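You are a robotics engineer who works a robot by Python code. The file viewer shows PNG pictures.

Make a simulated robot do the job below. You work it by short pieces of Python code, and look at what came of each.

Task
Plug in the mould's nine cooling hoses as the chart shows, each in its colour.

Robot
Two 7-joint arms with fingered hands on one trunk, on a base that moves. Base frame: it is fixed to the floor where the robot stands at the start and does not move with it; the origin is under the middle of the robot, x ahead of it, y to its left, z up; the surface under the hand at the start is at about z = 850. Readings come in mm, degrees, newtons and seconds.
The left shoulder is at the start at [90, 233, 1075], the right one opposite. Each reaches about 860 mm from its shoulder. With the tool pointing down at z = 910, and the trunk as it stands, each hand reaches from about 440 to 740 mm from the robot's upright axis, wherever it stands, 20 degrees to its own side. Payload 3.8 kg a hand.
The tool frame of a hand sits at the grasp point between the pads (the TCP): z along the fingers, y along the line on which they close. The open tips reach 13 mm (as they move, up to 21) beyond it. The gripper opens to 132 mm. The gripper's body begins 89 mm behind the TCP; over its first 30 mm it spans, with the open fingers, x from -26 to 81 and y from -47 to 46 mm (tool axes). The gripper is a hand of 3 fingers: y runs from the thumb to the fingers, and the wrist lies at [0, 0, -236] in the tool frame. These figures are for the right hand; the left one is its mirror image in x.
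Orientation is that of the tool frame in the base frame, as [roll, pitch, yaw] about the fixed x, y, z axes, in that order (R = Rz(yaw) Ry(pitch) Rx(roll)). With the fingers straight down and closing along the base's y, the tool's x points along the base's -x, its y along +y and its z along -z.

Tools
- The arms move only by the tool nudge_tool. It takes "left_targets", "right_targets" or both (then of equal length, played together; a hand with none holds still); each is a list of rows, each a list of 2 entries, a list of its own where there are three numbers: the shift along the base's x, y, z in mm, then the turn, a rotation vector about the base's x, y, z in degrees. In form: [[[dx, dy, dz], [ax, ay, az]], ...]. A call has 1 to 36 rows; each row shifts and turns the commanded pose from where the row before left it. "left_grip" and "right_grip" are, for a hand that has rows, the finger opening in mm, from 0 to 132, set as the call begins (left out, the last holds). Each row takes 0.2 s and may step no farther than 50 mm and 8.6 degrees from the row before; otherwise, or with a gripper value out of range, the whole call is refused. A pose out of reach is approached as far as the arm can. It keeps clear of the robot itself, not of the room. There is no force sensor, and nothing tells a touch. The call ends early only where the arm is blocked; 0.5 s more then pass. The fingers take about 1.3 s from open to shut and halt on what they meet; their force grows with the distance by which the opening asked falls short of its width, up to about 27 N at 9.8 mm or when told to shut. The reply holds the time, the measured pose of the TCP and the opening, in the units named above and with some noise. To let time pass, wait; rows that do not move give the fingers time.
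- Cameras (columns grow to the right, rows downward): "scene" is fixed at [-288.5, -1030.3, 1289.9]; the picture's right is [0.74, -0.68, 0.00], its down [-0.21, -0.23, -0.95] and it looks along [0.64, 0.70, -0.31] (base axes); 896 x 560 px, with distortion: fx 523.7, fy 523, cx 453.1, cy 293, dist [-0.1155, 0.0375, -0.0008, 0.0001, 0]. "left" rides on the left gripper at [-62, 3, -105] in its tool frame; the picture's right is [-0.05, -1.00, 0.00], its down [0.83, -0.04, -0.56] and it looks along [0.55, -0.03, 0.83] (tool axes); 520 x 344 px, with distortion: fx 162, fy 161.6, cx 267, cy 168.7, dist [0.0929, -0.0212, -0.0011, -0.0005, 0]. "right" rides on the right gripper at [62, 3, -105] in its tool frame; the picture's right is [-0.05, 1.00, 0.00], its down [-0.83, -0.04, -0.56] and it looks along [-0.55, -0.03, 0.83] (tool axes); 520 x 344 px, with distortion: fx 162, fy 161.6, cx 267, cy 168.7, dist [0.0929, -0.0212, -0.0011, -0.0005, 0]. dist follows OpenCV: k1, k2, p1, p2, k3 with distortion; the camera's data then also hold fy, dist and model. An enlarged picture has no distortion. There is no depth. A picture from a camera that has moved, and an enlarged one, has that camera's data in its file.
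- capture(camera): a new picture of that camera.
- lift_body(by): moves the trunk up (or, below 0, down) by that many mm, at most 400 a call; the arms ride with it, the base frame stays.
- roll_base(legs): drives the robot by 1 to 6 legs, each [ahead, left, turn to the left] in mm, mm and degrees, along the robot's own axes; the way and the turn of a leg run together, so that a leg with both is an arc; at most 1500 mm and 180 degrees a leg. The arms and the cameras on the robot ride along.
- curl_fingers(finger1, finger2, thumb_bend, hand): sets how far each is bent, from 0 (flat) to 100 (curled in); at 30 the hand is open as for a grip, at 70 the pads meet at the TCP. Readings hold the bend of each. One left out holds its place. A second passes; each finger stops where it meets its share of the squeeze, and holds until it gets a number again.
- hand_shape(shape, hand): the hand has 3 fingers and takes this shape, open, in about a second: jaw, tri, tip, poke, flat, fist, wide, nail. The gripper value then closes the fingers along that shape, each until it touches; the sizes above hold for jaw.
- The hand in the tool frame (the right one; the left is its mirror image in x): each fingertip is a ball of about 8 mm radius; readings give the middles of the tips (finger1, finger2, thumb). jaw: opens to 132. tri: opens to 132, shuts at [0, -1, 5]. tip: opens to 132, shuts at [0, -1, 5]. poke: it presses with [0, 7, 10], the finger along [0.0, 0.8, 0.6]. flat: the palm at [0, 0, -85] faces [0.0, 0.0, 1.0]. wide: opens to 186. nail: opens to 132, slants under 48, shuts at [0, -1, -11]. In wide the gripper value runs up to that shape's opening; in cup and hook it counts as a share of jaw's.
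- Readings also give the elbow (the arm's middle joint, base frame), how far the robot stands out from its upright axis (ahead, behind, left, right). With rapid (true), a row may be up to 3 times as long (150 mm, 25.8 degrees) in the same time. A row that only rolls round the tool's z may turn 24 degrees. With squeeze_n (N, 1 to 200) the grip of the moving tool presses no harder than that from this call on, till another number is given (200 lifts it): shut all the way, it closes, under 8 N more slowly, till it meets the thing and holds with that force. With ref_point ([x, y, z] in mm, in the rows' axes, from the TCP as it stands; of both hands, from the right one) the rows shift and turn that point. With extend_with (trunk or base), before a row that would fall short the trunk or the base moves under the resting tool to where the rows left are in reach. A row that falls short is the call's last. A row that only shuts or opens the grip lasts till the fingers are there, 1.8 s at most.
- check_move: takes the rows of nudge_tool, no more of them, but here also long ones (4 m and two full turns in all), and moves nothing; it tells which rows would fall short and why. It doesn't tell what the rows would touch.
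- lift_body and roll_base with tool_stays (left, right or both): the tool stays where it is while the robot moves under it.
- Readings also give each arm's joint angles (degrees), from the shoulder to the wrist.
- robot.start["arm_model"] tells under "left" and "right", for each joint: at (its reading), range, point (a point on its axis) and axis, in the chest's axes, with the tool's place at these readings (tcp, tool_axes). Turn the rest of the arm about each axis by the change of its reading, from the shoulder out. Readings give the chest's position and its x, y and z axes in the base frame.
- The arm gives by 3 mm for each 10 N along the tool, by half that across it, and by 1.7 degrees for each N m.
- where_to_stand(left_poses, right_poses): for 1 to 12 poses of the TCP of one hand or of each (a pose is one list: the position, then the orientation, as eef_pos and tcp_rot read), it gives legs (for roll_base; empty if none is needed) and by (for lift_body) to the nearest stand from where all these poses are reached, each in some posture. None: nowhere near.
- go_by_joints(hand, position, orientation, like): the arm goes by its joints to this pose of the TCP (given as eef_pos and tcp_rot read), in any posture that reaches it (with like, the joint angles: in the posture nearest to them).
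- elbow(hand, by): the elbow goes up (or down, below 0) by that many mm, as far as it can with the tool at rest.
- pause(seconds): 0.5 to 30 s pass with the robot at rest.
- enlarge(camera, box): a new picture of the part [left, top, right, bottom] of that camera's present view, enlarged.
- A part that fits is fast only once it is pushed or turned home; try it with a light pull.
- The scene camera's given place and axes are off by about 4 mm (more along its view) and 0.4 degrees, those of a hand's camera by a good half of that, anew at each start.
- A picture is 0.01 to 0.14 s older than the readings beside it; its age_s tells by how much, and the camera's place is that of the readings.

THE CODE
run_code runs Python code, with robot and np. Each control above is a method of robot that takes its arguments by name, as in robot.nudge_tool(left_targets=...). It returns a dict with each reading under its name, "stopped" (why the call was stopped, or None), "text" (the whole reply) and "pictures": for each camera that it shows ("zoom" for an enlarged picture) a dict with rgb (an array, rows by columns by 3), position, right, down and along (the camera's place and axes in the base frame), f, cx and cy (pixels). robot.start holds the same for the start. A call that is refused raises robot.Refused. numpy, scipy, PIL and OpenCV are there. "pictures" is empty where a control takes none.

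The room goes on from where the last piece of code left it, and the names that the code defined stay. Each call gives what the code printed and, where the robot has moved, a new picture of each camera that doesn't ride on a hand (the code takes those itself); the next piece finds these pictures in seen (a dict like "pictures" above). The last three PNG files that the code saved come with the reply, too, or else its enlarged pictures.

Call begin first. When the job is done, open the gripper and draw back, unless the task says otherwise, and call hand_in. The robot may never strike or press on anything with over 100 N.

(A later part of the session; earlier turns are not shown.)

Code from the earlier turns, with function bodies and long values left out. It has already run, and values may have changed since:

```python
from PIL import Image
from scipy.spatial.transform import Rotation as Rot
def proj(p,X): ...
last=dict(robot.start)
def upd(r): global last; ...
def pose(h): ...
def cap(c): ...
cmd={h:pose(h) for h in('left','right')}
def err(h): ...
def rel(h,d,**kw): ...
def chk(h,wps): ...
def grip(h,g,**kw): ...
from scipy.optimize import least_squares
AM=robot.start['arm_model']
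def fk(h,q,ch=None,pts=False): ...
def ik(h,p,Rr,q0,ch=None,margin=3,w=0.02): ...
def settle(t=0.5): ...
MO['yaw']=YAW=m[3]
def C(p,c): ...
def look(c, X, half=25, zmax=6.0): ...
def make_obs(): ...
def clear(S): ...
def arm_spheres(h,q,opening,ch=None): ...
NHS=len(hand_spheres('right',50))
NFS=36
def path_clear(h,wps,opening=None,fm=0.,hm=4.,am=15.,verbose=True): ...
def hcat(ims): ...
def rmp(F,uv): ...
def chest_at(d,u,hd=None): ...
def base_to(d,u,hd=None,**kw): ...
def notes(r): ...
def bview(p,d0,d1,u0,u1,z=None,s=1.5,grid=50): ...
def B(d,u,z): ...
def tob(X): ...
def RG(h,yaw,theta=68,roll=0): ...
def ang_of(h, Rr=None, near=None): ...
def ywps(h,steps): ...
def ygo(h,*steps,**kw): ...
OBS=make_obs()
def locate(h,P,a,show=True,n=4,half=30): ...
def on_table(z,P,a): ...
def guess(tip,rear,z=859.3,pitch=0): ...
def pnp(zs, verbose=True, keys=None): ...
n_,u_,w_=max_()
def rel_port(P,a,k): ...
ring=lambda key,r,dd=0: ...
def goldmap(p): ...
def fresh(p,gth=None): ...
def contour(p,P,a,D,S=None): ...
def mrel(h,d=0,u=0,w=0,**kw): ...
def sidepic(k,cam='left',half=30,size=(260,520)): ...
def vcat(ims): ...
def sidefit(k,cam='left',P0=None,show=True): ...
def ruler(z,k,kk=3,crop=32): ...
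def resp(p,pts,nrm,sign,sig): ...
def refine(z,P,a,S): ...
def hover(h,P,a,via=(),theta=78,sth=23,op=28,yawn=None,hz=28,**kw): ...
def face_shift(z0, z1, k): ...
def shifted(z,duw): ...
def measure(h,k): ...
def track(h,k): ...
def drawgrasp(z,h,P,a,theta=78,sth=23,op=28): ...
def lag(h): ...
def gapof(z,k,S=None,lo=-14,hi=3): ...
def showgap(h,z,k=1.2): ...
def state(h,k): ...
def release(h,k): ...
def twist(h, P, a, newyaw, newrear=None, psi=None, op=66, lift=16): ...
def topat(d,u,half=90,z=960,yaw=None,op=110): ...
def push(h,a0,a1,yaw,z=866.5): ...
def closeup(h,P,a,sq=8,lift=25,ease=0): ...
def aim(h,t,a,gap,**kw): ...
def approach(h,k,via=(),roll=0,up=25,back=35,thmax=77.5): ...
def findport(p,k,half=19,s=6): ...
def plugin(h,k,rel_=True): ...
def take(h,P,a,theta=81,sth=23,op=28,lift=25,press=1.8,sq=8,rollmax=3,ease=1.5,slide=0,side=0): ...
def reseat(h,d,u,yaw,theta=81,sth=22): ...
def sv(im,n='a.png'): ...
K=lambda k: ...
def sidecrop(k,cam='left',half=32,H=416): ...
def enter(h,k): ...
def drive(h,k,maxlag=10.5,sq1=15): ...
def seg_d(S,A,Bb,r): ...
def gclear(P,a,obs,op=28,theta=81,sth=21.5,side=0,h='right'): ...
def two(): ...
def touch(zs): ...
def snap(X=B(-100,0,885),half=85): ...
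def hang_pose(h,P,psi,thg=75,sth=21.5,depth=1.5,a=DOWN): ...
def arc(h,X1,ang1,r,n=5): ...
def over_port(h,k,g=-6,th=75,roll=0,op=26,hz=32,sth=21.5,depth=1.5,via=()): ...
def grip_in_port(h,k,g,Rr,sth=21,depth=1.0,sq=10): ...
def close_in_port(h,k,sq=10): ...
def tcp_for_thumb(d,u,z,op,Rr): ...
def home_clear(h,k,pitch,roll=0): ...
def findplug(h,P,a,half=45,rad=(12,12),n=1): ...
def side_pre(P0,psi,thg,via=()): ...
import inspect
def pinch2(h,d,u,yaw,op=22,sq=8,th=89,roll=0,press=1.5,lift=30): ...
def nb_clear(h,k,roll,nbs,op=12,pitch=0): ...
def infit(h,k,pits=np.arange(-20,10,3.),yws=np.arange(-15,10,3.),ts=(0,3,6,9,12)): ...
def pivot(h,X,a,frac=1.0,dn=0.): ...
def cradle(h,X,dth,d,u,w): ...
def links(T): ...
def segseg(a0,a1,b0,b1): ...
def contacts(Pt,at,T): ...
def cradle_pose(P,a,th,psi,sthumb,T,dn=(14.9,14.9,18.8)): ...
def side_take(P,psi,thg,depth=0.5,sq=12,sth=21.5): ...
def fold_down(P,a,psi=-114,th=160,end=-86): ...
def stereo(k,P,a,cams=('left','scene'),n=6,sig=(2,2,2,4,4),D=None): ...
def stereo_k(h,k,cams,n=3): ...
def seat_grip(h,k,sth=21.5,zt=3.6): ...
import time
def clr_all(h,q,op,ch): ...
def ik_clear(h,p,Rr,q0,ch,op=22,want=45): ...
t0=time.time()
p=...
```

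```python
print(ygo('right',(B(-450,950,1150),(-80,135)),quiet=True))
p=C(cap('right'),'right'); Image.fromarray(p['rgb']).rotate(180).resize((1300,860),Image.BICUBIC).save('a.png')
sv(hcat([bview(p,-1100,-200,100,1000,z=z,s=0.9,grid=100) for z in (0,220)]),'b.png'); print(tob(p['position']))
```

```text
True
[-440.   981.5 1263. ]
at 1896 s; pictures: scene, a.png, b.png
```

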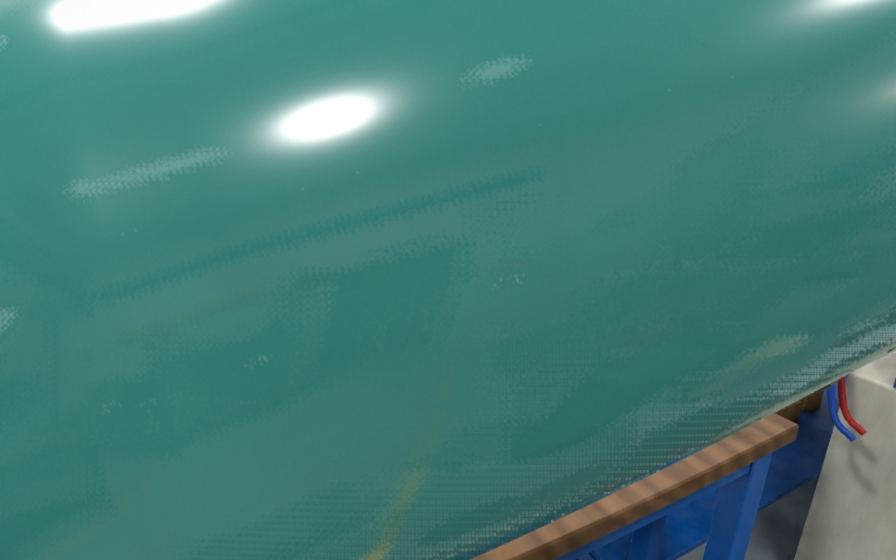

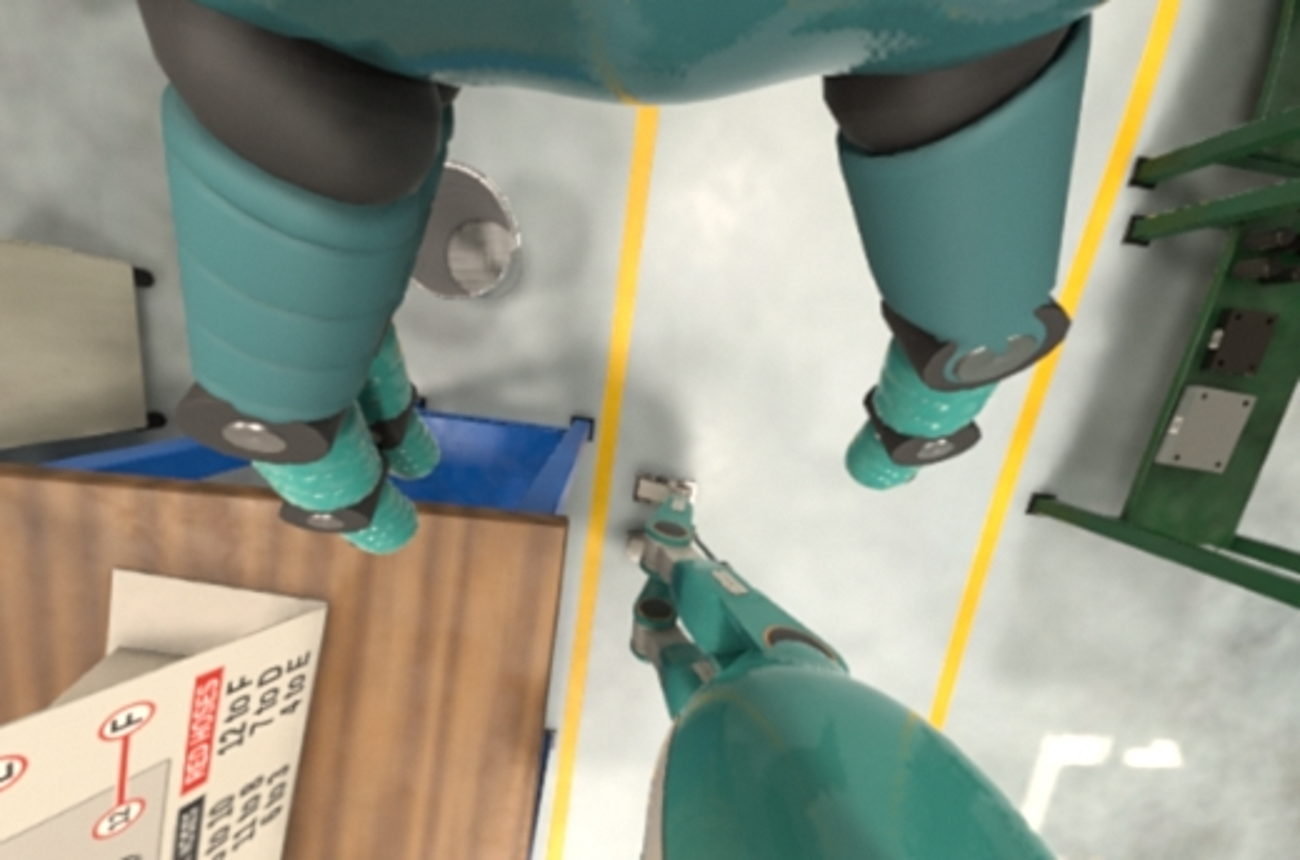

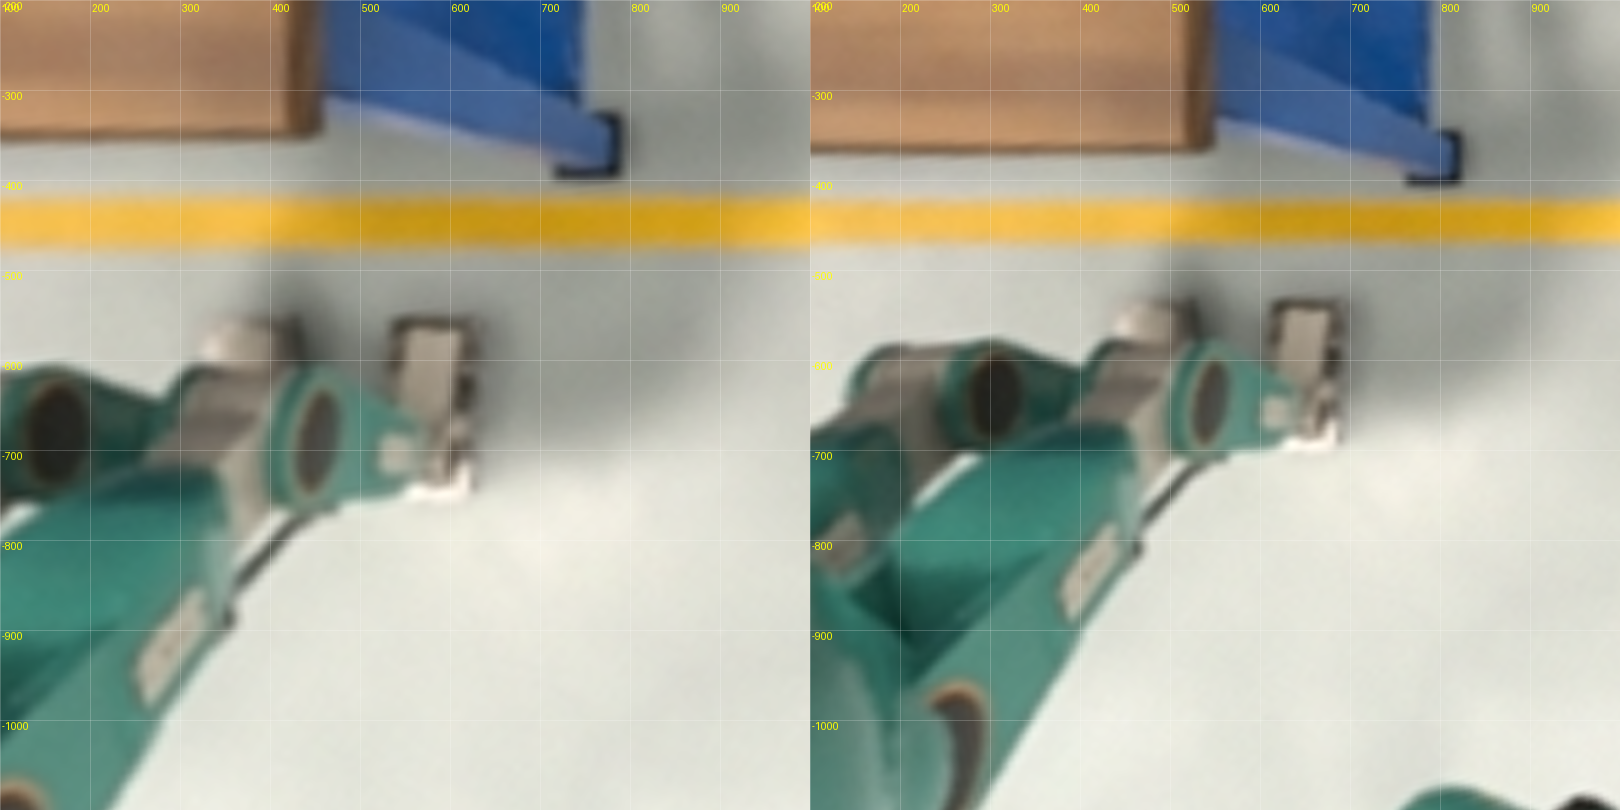

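```python
t0=time.time(); h='left'
for bd,bu,hd in ((-630,400,-80),(-630,480,-80),(-630,320,-80),(-630,400,-95),(-630,480,-95),(-630,400,-65),(-600,400,-85)):
    ch=chest_at(bd,bu,YAW+hd)
    for yaw,th in ((90,89),):
        best=(-9999,); Rr=RG(h,yaw,th,0); p=B(158,440,864)
        for q0 in ([79,108,-142,57,159,-53,10],[30,117,-91,76,153,-45,18],[20,110,-90,60,-25,50,-160],[90,100,-80,60,75,-80,90]):
            c,q,k=ik_clear(h,p,Rr,q0,ch,want=60)
            print('   ',round(c,1),k,q.round(0).tolist()) if c>0 else None
    print(bd,bu,hd,round(time.time()-t0))
```

```text
28.4 chart [93.0, 110.0, -144.0, 64.0, 141.0, -53.0, 26.0]
    28.2 chart [75.0, 110.0, -126.0, 65.0, 141.0, -53.0, 26.0]
    28.1 chart [65.0, 110.0, -115.0, 65.0, -38.0, 53.0, -154.0]
    28.4 chart [93.0, 110.0, -144.0, 64.0, 141.0, -53.0, 26.0]
-630 400 -80 3
    32.7 chart [38.0, 114.0, -103.0, 67.0, 158.0, -49.0, 10.0]
    33.1 chart [25.0, 114.0, -92.0, 67.0, 161.0, -49.0, 9.0]
    32.4 chart [46.0, 114.0, -110.0, 66.0, -23.0, 49.0, -169.0]
    32.4 chart [46.0, 114.0, -110.0, 66.0, 157.0, -49.0, 11.0]
-630 480 -80 4
    26.1 chart [93.0, 99.0, -144.0, 58.0, 146.0, -55.0, 30.0]
    26.1 chart [93.0, 99.0, -144.0, 58.0, 146.0, -55.0, 30.0]
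    25.8 chart [91.0, 100.0, -141.0, 58.0, -35.0, 55.0, -150.0]
    26.1 chart [93.0, 99.0, -144.0, 58.0, 146.0, -55.0, 30.0]
-630 320 -80 6
-630 400 -95 7
-630 480 -95 7
    22.0 chart [96.0, 86.0, -144.0, 55.0, 147.0, -56.0, 27.0]
    22.0 chart [96.0, 86.0, -144.0, 55.0, 147.0, -56.0, 27.0]
    20.6 chart [94.0, 87.0, -139.0, 56.0, -36.0, 57.0, -152.0]
    22.1 chart [96.0, 86.0, -144.0, 55.0, 147.0, -56.0, 27.0]
-630 400 -65 9
    44.7 chart [47.0, 118.0, -107.0, 77.0, 148.0, -45.0, 24.0]
    47.1 chart [12.0, 118.0, -79.0, 77.0, 161.0, -43.0, 18.0]
    47.7 chart [-4.0, 119.0, -66.0, 77.0, -13.0, 42.0, -166.0]
    43.3 chart [59.0, 119.0, -116.0, 77.0, 144.0, -46.0, 26.0]
-600 400 -85 12
at 1896 s; pictures: none, as the robot has not moved
```

```python
print(ygo('right',(B(-300,720,1230),(-20,75)),quiet=True),ygo('left',(B(-280,230,1250),(30,70)),quiet=True))
print(last['left_joint angles'],last['right_joint angles'],tob(np.array(last['left_elbow'])) if 'left_elbow' in last else [k for k in last if 'elbow' in k])
base_to(-700,460); base_to(-700,460,YAW-82)
print(tob(pose('left')[0]),tob(pose('right')[0]),ang_of('left'))
base_to(-620,460,YAW-82)
```

```text
True True
[123.9, 80.1, -67.2, 113.5, 109.6, -110.7, 2.6] [141.1, 83.6, -89.9, 117.7, 118.5, -98.1, -7.3] [-467.5   18.9 1359. ]
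base [-697.5  461.9] -14.5 [422.0, 280.0, 528.0, 538.0]
base [-698.1  454.2] -97.5 [421.0, 280.0, 529.0, 537.0]
[-394.4  801.4 1249.8] [-883.3  842.1 1230.4] [-52.7  70.    0. ]
base [-616.2  462.5] -96.5 [420.0, 280.0, 527.0, 539.0]
at 1908 s; pictures: scene
```

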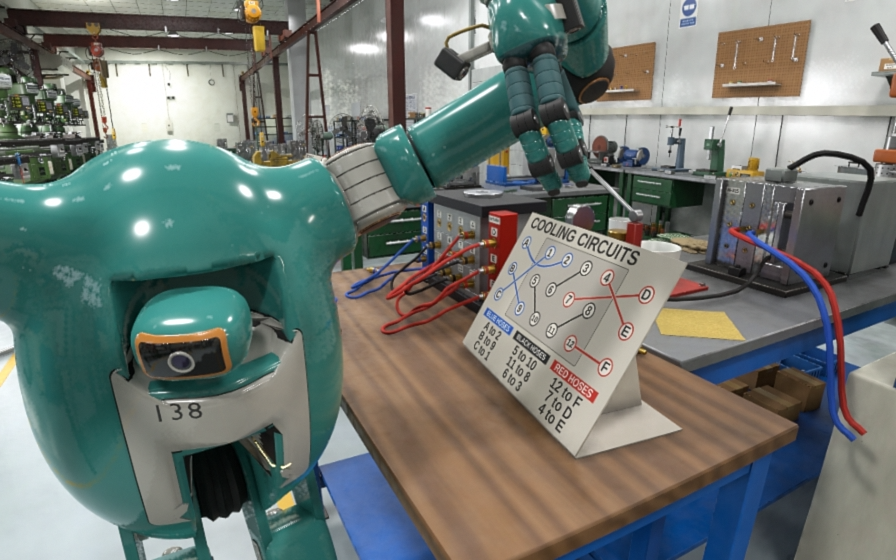

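```python
def armclr(h):
    q=np.array(last[h+'_joint angles']); S=arm_spheres(h,q,last[h+'_opening']); c=clear(S[NFS:]); k=min(c,key=lambda k:c[k][0])
    print('  clr',round(c[k][0],1),k,c[k][1],'elbow',tob(np.array(last[h+'_elbow'])),'q',q,'tcp',tob(pose(h)[0])); return c[k][0]
print(ygo('left',(B(-150,700,1240),(0,80)),(B(-20,560,1220),(50,85)),quiet=True,grip=100)); armclr('left')
print(ygo('left',(B(100,470,1180),(90,89)),quiet=True)); armclr('left')
p=look('left',B(130,420,859),140); bview(p,0,220,270,600,z=857,s=2.6,grid=20).save('a.png')
```

```text
CHK left hand would fall short: row 2, 3, 4 (row 2: joint 1, 6 at its end (1 is at the shoulder); short by 16.0 mm and 4.0 degrees; another posture of the arm reaches the last pose; with extend_with the robot looks for a place from which the rows are in reach)
False
  clr 206.5 chart 42 elbow [-132.9  589.1 1359. ] q [ 123.7   80.1  -67.1  113.6  109.5 -110.6    2.4] tcp [-314.7  803.3 1250.4]
CHK left hand would fall short: row 2, 3, 4, 5 (row 2: joint 1, 6 at its end (1 is at the shoulder); short by 41.0 mm and 11.0 degrees; another posture of the arm reaches the last pose; with extend_with the robot looks for a place from which the rows are in reach)
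False
  clr 206.5 chart 42 elbow [-132.9  589.1 1359. ] q [ 123.7   80.1  -67.1  113.6  109.5 -110.6    2.4] tcp [-314.7  803.3 1250.4]
at 1908 s; pictures: scene, a.png
```

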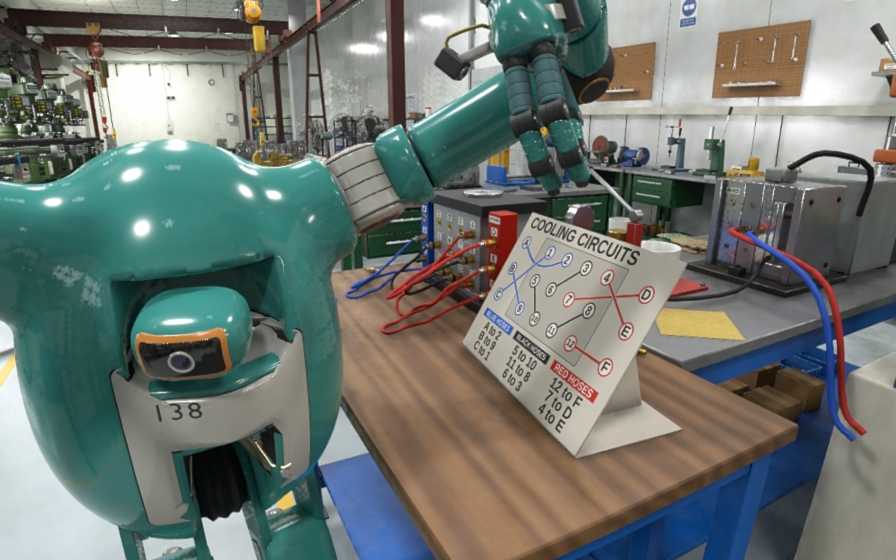

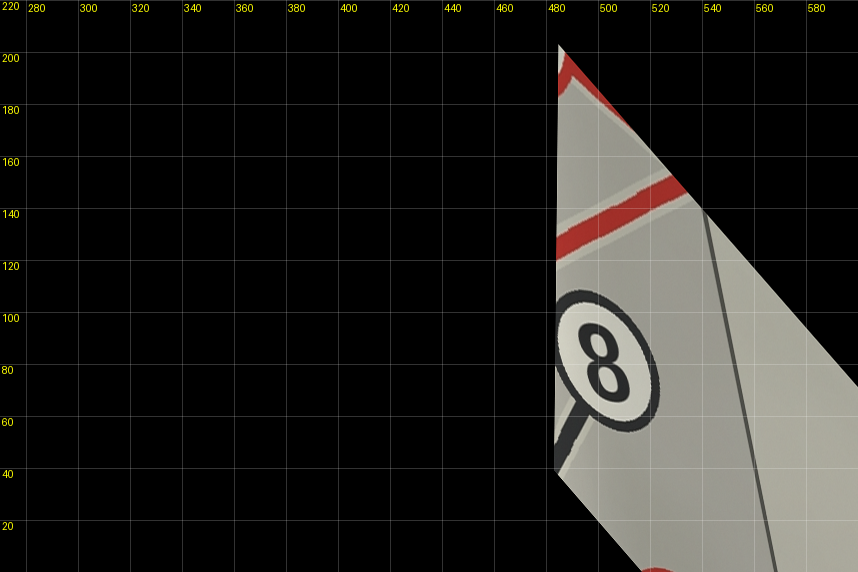

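```python
def simpath(h,wps,op=30):
    p0,R0=cmd[h]; q=np.array(last[h+'_joint angles']); out=[]
    for p1,R1 in wps:
        q,e=ik(h,p1,R1,q,margin=1,w=0.05); out.append((round(e),round(clr_all(h,q,op,None)[0]),q.round(0).astype(int).tolist()))
    return out
for sg in (1,-1): print(sg,RG('left',90,89,sg*25)[:,2]@n_)
cands={'a':[(B(-120,720,1230),(-10,55)),(B(60,560,1190),(20,60,-10)),(B(130,480,1130),(60,78,-15)),(B(140,450,1060),(90,89,-8))],
       'b':[(B(-100,780,1200),(-20,60)),(B(80,640,1150),(10,65,0)),(B(130,520,1100),(55,80,-8)),(B(140,450,1040),(90,89,-4))],
       'c':[(B(-120,720,1230),(-10,55)),(B(60,560,1190),(20,60,10)),(B(130,480,1130),(60,78,15)),(B(140,450,1060),(90,89,8))]}
for k,c in cands.items():
    w=ywps('left',c); print(k,chk('left',w).split('\n')[0][:200],path_clear('left',w,30,15,15,20)); print(simpath('left',w))
```

```text
1 -0.4225538949324388
-1 0.42255389493243906
a left hand would fall short: row 3, 4, 5, 6 (row 3: joint 1, 6 at its end (1 is at the shoulder); short by 247.0 mm and 31.0 degrees; another posture of the arm reaches the last pose; with extend_with  True
[(0, 188, [131, 94, -79, 121, 103, -114, 12]), (8, 126, [169, 101, -130, 121, 92, -114, 18]), (0, 78, [121, 136, -84, 114, 75, -114, 5]), (0, 71, [121, 140, -88, 104, 75, -112, 14]), (0, 70, [123, 143, -92, 95, 75, -108, 22]), (0, 73, [129, 146, -102, 84, 78, -105, 42])]
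b every row is in reach True
[(0, 170, [119, 93, -71, 117, 100, -111, 4]), (0, 99, [114, 102, -76, 114, 87, -110, 3]), (0, 79, [107, 123, -85, 100, 82, -104, -3]), (0, 71, [106, 129, -89, 94, 86, -102, 9]), (0, 71, [107, 136, -94, 88, 89, -98, 20]), (0, 70, [108, 138, -99, 84, 92, -96, 31]), (0, 81, [110, 142, -104, 81, 94, -93, 41])]
c left hand would fall short: row 3, 4, 5, 6 (row 3: joint 1, 6 at its end (1 is at the shoulder); short by 247.0 mm and 32.0 degrees; another posture of the arm reaches the last pose; with extend_with  True
[(0, 188, [131, 94, -79, 121, 103, -114, 12]), (8, 126, [169, 101, -130, 121, 92, -114, 18]), (0, 81, [80, 129, -60, 103, 87, -114, 0]), (0, 83, [75, 126, -66, 84, 94, -114, 4]), (0, 93, [74, 122, -76, 59, 102, -113, 5]), (0, 82, [81, 130, -99, 62, 122, -93, 28])]
at 1908 s; pictures: scene
```

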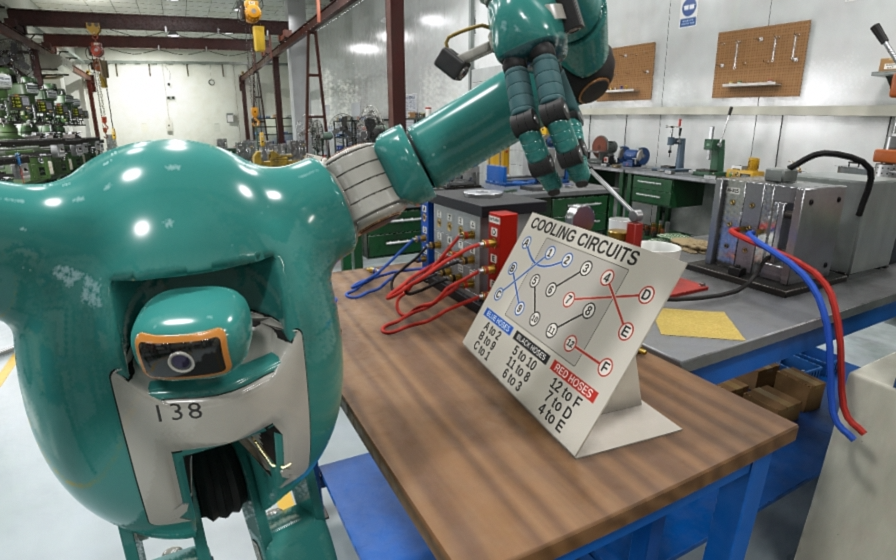

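```python
for st in cands['b']:
    if not ygo('left',st,quiet=True,step=30,astep=6,grip=90,fm=12,hm=15,am=20): break
    if armclr('left')<25: break
p=look('left',B(130,420,859),140); bview(p,0,220,270,600,z=857,s=2.6,grid=20).save('a.png')
```

```text
clr 145.5 chart 42 elbow [ -78.9  485.8 1314.8] q [ 112.1  101.9  -74.6  114.2   87.4 -109.1    3. ] tcp [ -98.9  779.8 1198.3]
  clr 79.8 chart 20 elbow [ -77.4  372.3 1283.9] q [ 109.6  122.7  -86.8   99.3   81.3 -104.3   -3.7] tcp [  83.2  636.9 1149.6]
  clr 94.7 chart 20 elbow [-101.2  308.6 1260.9] q [109.6 135.6 -94.3  88.2  87.7 -99.1  20.3] tcp [ 130.3  518.1 1101.8]
  clr 82.6 chart 0 elbow [-116.1  276.1 1236.1] q [ 111.9  142.1 -104.5   80.7   92.6  -93.9   41.5] tcp [ 141.1  448.2 1040.5]
at 1916 s; pictures: scene, a.png
```

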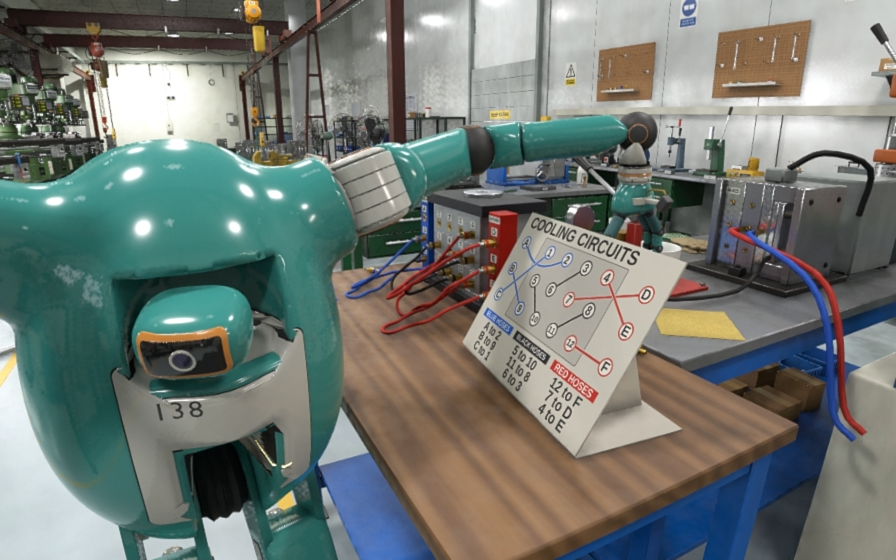

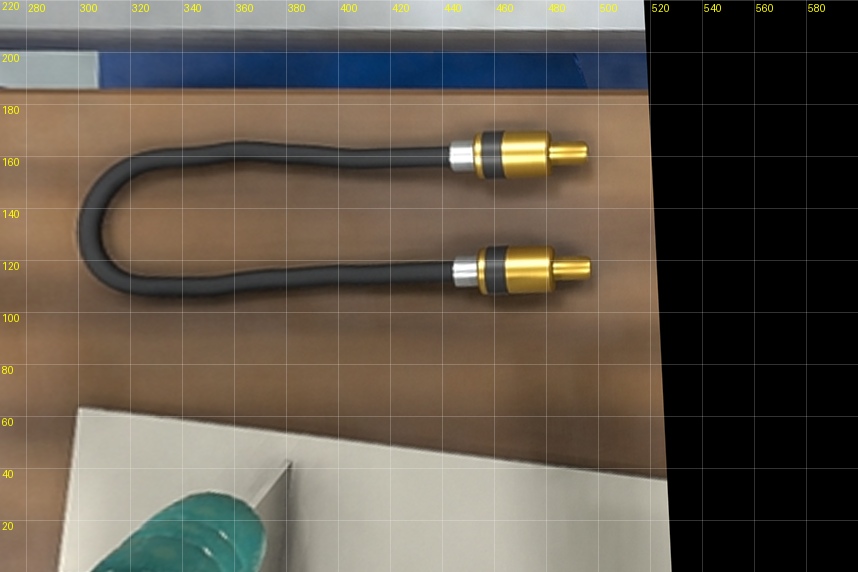

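```python
def elb(h,by):
    r=upd(robot.elbow(hand=h,by=by)); notes(r); print('err',err(h)[0])
for z in (1000,965,935,910):
    elb('left',60); c=armclr('left')
    if not ygo('left',(B(158,402,z),(90,89,0)),quiet=True,step=15,astep=4,grip=20,fm=5,hm=15,am=22): break
    if armclr('left')<25: break
ims=[]; snap(B(0,420,1120),120); sv(ims[0].resize((1100,688)))
```

```text
err [ 1.3 -0.2  0.6]
  clr 82.5 chart 0 elbow [-124.1  285.6 1293.1] q [  89.7  139.9 -100.1   81.   107.4  -82.1   39.2] tcp [ 141.3  449.8 1040.6]
  clr 95.3 chart 28 elbow [-114.7  291.7 1278.6] q [  93.8  137.8 -112.5   69.7  112.3  -79.8   27.4] tcp [ 159.8  403.5 1001. ]
err [ 1.7 -1.8  1.2]
  clr 100.7 chart 0 elbow [-113.8  344.2 1334.6] q [  56.4  132.5 -104.4   70.5  141.   -66.    16.9] tcp [ 160.1  403.3 1001.2]
  clr 96.4 chart 27 elbow [-106.4  346.5 1328. ] q [  57.9  130.3 -109.6   72.   142.6  -60.7   16.2] tcp [158.7 400.9 966. ]
NOTE ['left hand out of reach, approached as far as the arm can: row 1']
err [2.1 1.6 0.7]
  clr 101.5 chart 27 elbow [-105.8  387.7 1342.6] q [ 31.4 128.2 -98.1  72.3 161.7 -56.4   6.3] tcp [159.6 399.9 965.7]
  clr 81.5 chart 27 elbow [ -94.4  381.3 1321.6] q [  39.1  125.3 -104.1   72.3  157.7  -53.6    8.7] tcp [159.8 401.5 935. ]
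NOTE ['left hand out of reach, approached as far as the arm can: row 1']
err [ 1.9 -0.   0.4]
  clr 82.0 chart 27 elbow [ -96.7  381.9 1325.1] q [  39.1  125.4 -104.1   72.3  157.7  -53.5    8.7] tcp [159.8 401.5 935.4]
  clr 66.6 chart 27 elbow [ -88.9  383.7 1312.1] q [  43.3  122.7 -109.1   71.9  157.5  -50.9    8.7] tcp [160.3 402.3 911.8]
at 1925 s; pictures: scene, a.png
```

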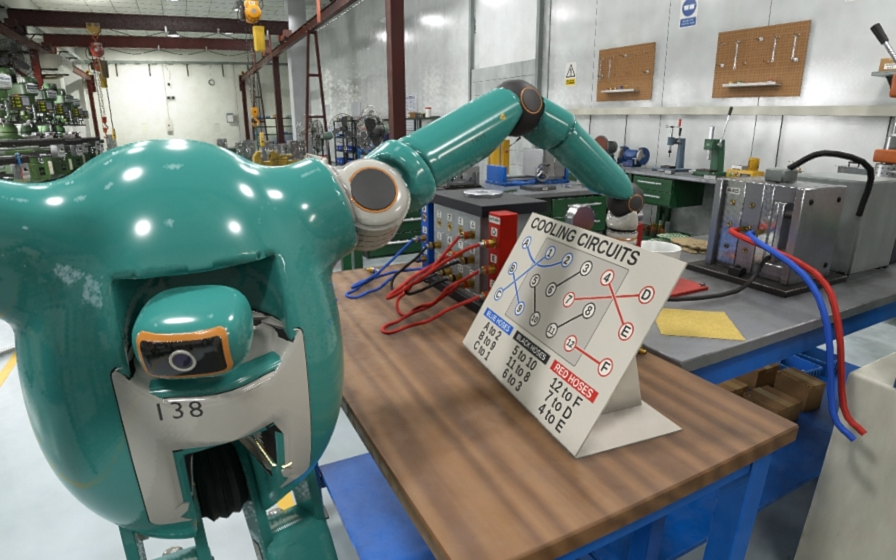

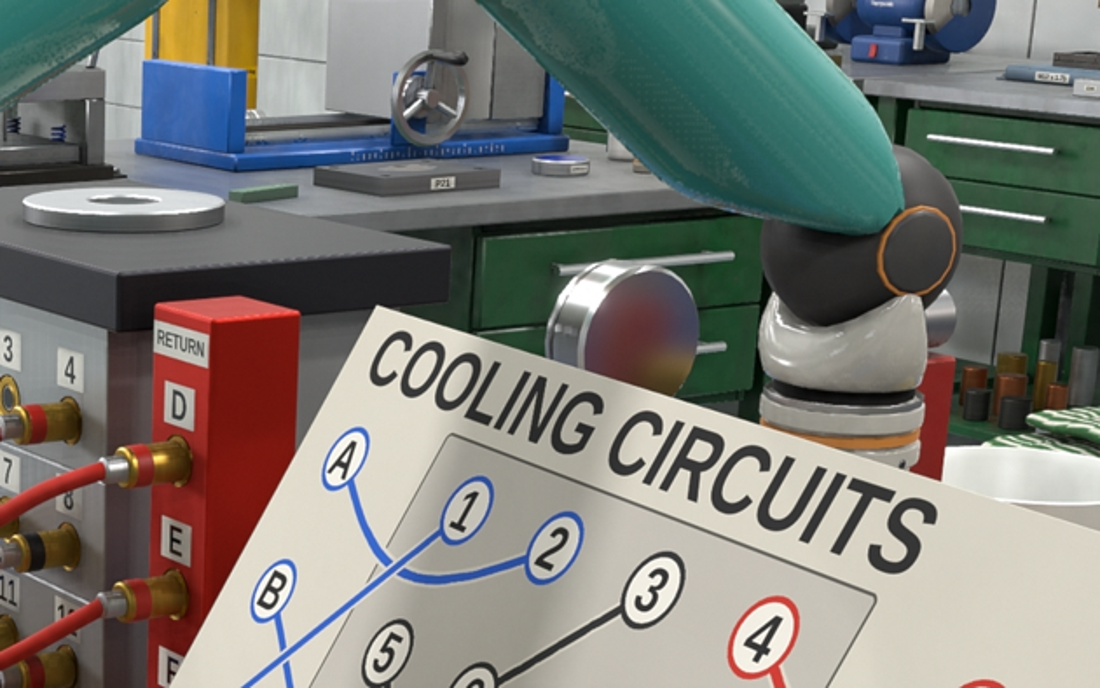

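```python
p=look('left',B(158,385,857),50); bview(p,120,200,330,440,z=856.5,s=5,grid=10).save('b.png')
# centre of the hose across, from the picture
ds=np.arange(145,178,0.5); prof=np.mean([rmp(p['rgb'].astype(np.float32).mean(2),proj(p,np.array([B(d,u,856.5) for d in ds]))).ravel() for u in (385,392,399)],0); dark=ds[prof<0.62*np.median(prof[:8])]; print(dark.min(),dark.max())
```

```text
156.0 164.0
at 1925 s; pictures: b.png
```

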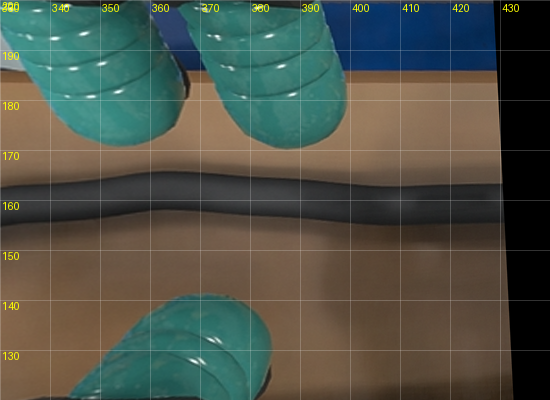

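```python
im=pinch2('left',159.8,400,89,op=19,sq=8,th=90,press=1.5,lift=22); sv(im); armclr('left')
```

```text
standing [ 2.6 -0.7  1.2]
at [-1.5  0.7 -0.6] err [-1.5  0.7  0.9] [859.8 859.8 860.9]
left open 7.5 [[-11.9, 12.0, 4.7], [12.2, 10.7, 4.9], [0.3, -11.9, 3.5]]
[[-11.9, 7.0, 6.4], [11.8, 8.5, 7.3], [0.2, -12.6, 6.3]] [860.5 859.7 860.5] [0.4 0.5 3.3]
[[-11.5, 7.7, 6.2], [12.2, 7.5, 6.1], [0.2, -11.9, 5.3]]
  clr 49.8 chart 28 elbow [ -80.8  385.1 1300.4] q [  50.7  120.3 -118.2   70.7  160.1  -48.5    5.2] tcp [159.2 399.2 886.2]
at 1932 s; pictures: scene, a.png
```

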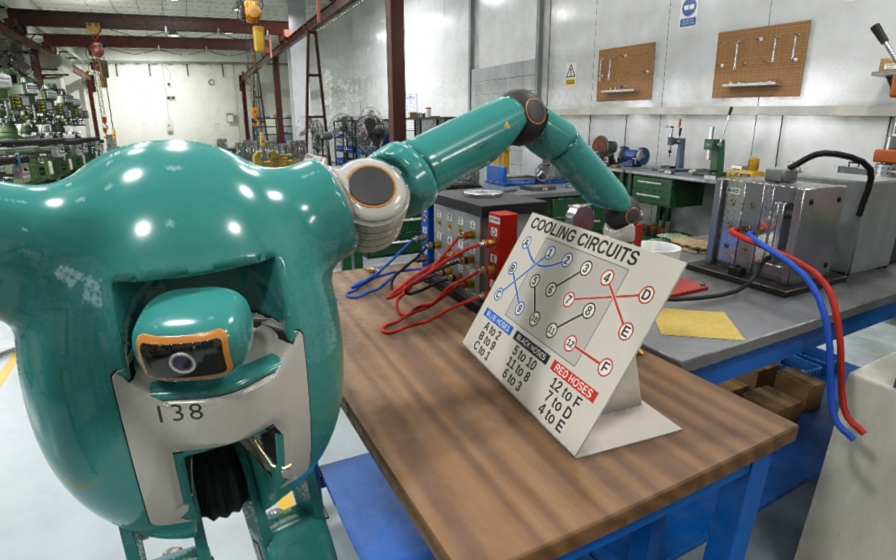

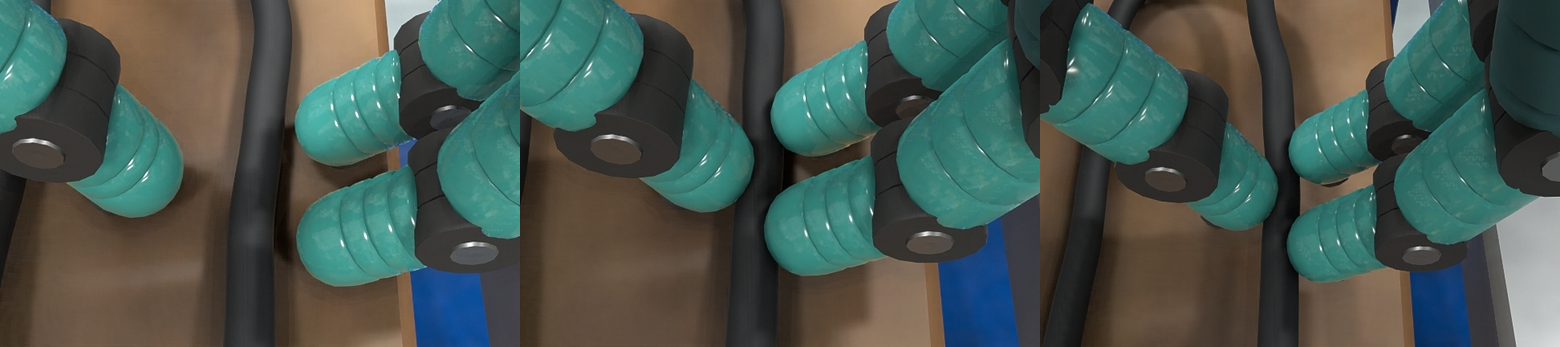

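```python
rel('left',[0,0,-19],step=4,quiet=True); grip('left',19,squeeze_n=200); settle()
print(ygo('left',(cmd['left'][0]+[0,0,35],None),(B(158,480,925),(89,90)),quiet=True,step=15,fm=-3,am=22)); armclr('left')
p=look('left',B(150,440,857),60); bview(p,90,200,370,520,z=859,s=5,grid=10).save('a.png')
P,a=guess((161,496),(160,443)); P,a,im,z=locate('left',P,a,n=4); P2,t=on_table(z,P,a); print(tob(P2),t); sv(im,'b.png')
```

```text
left open 20.1 [[-12.2, 18.2, 5.2], [12.5, 17.9, 5.9], [0.1, -19.1, 3.9]]
True
  clr 75.9 chart 28 elbow [ -84.6  390.  1306.7] q [ 48.2 121.8 -98.8  72.2 143.8 -56.3  23.1] tcp [159.4 479.3 925.4]
plug [161.8 481.6 856.4] [-85.6  -1.2] scores [0.281, 0.281, 0.281, 0.281]
[161.8 482.8 859.2] -0.016136860503898176
at 1938 s; pictures: scene, a.png, b.png
```

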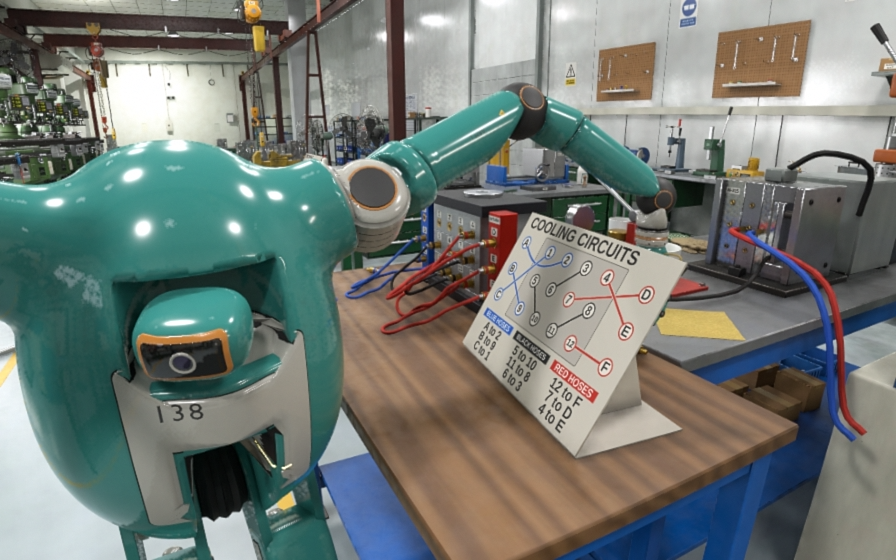

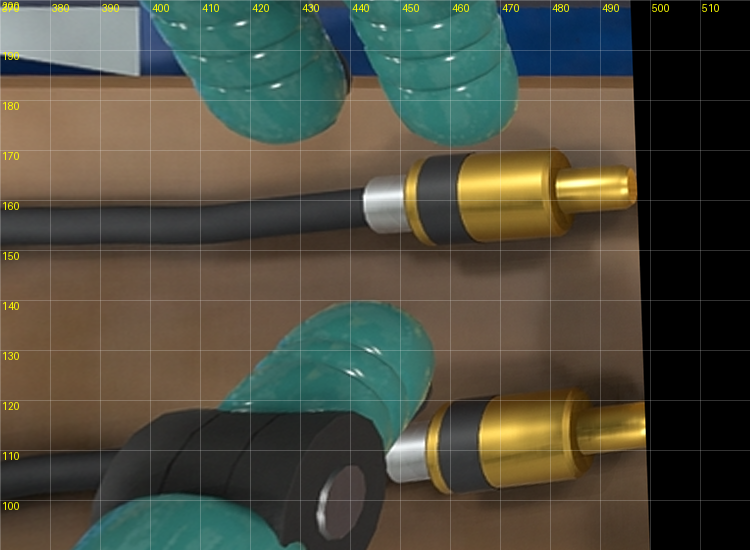

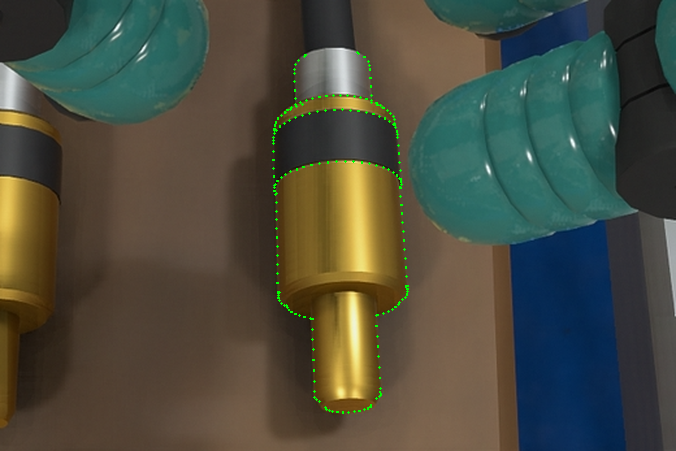

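```python
im=pinch2('left',157.2,430,95,op=19,sq=10,th=90,press=0.8,lift=22); sv(im); armclr('left')
```

```text
standing [ 2.6 -1.3  1.3]
at [-1.   0.7 -0.9] err [-1.   0.7 -0.1] [859.  858.3 860.3]
left open 6.1 [[-11.5, 12.5, 4.7], [12.0, 11.7, 4.8], [-0.1, -12.5, 3.9]]
[[-12.3, 7.5, 6.5], [12.5, 10.7, 7.4], [0.9, -13.2, 4.2]] [858.4 857.5 860.7] [-0.4  1.   0.6]
[[-11.1, 9.3, 6.0], [11.9, 9.3, 6.2], [-0.5, -11.2, 4.9]]
  clr 51.3 chart 28 elbow [ -83.6  392.8 1297.9] q [  47.2  120.2 -110.4   72.8  155.3  -48.6   17.7] tcp [156.1 428.2 886.9]
at 1946 s; pictures: scene, a.png
```

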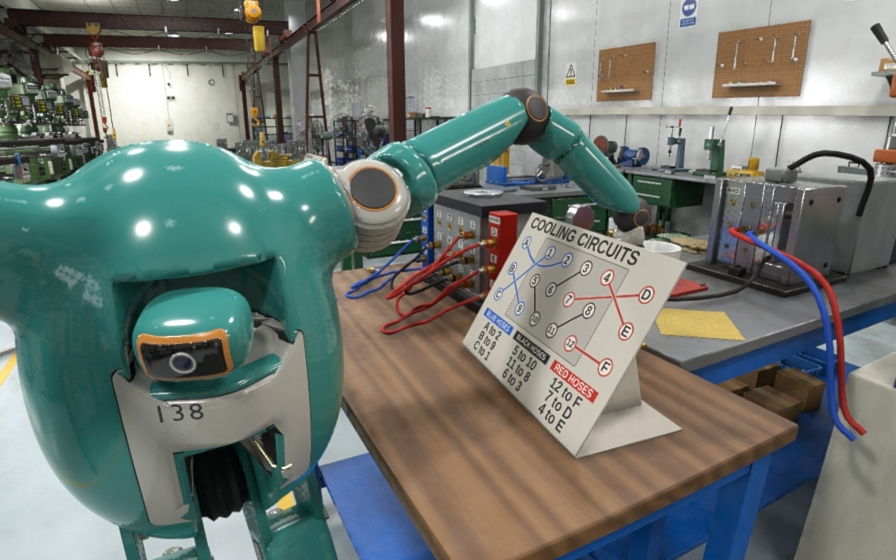

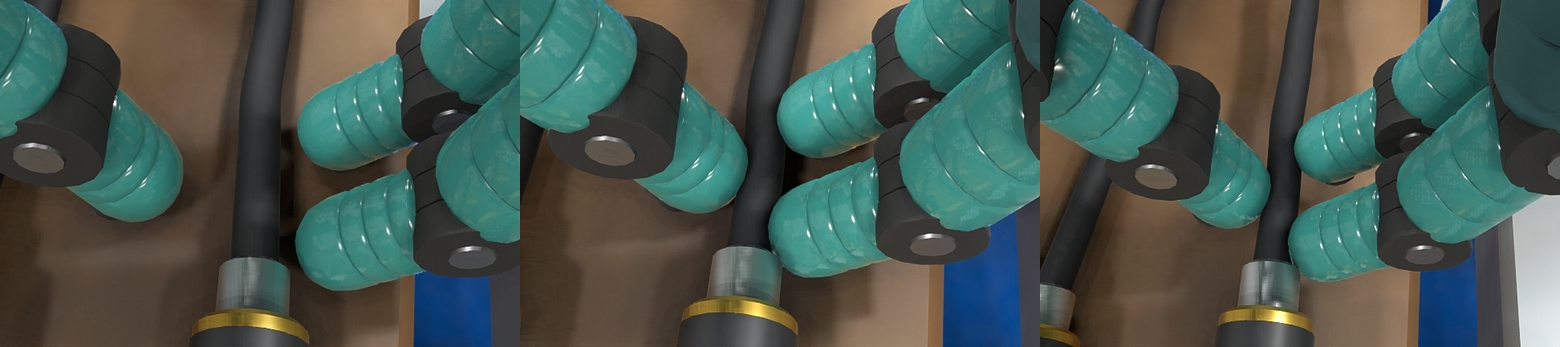

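```python
ims=[]
for st in ((B(140,435,950),(92,97)),(B(130,460,1030),(88,103,-5))):
    if not ygo('left',st,quiet=True,step=10,astep=3,fm=5,hm=15,am=22): break
    armclr('left'); print(last['left_fingertips']); ims.append(Image.fromarray(cap('left')['rgb'] if isinstance(cap('left'),dict) else None).rotate(180).resize((910,602),Image.BICUBIC))
sv(hcat(ims))
```

```text
clr 81.1 chart 27 elbow [-111.3  341.9 1330.7] q [  59.3  131.7 -111.2   77.6  149.4  -54.9   16. ] tcp [142.8 434.2 951.9]
[[-11.1, 9.3, 6.0], [11.9, 9.3, 6.2], [0.0, -12.4, 4.0]]
  clr 67.3 chart 0 elbow [-151.   302.9 1361.8] q [ 58.6 142.6 -99.5  84.8 146.1 -57.7  16.5] tcp [ 130.6  458.7 1032. ]
[[-11.1, 9.3, 6.0], [12.0, 8.5, 6.9], [0.0, -12.4, 4.0]]
at 1951 s; pictures: scene, a.png
```

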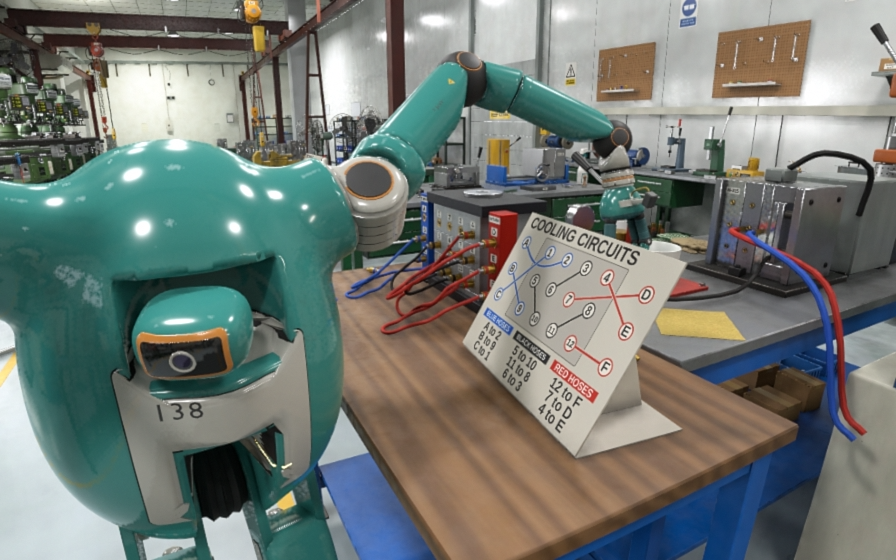

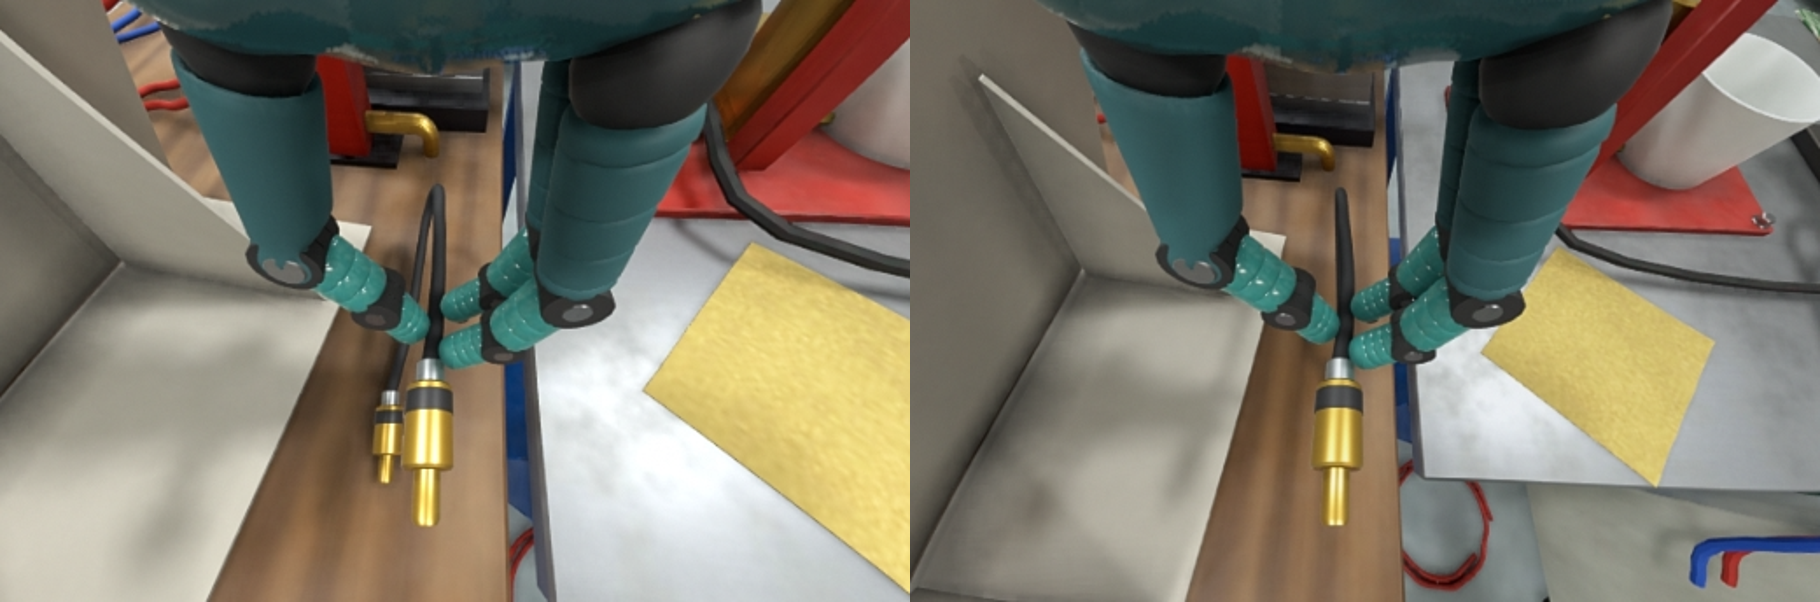

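```python
ims=[]
for st in ((B(130,540,1090),(80,100,-8)),(B(125,640,1130),(60,95,-12))):
    if not ygo('left',st,quiet=True,step=14,astep=3,fm=5,hm=15,am=22): break
    armclr('left'); print(last['left_fingertips'])
    ims.append(Image.fromarray(look('scene',B(100,620,1000),190)['rgb']))
sv(hcat(ims)); Image.fromarray(look('left',pose('left')[0],80)['rgb']).rotate(180).save('b.png')
```

```text
clr 97.2 chart 0 elbow [-142.6  334.8 1373.1] q [ 51.7 139.6 -79.   82.9 138.7 -65.3  23.7] tcp [ 130.   539.6 1090.8]
[[-11.1, 9.3, 6.0], [12.0, 8.5, 6.9], [0.0, -12.4, 4.0]]
  clr 125.6 chart 0 elbow [-111.3  378.8 1350.7] q [ 47.2 129.2 -56.1  76.2 125.8 -75.5  20.5] tcp [ 126.7  638.9 1131.4]
[[-11.1, 9.3, 6.0], [12.4, 8.3, 6.4], [0.0, -12.4, 4.0]]
at 1960 s; pictures: scene, a.png, b.png
```

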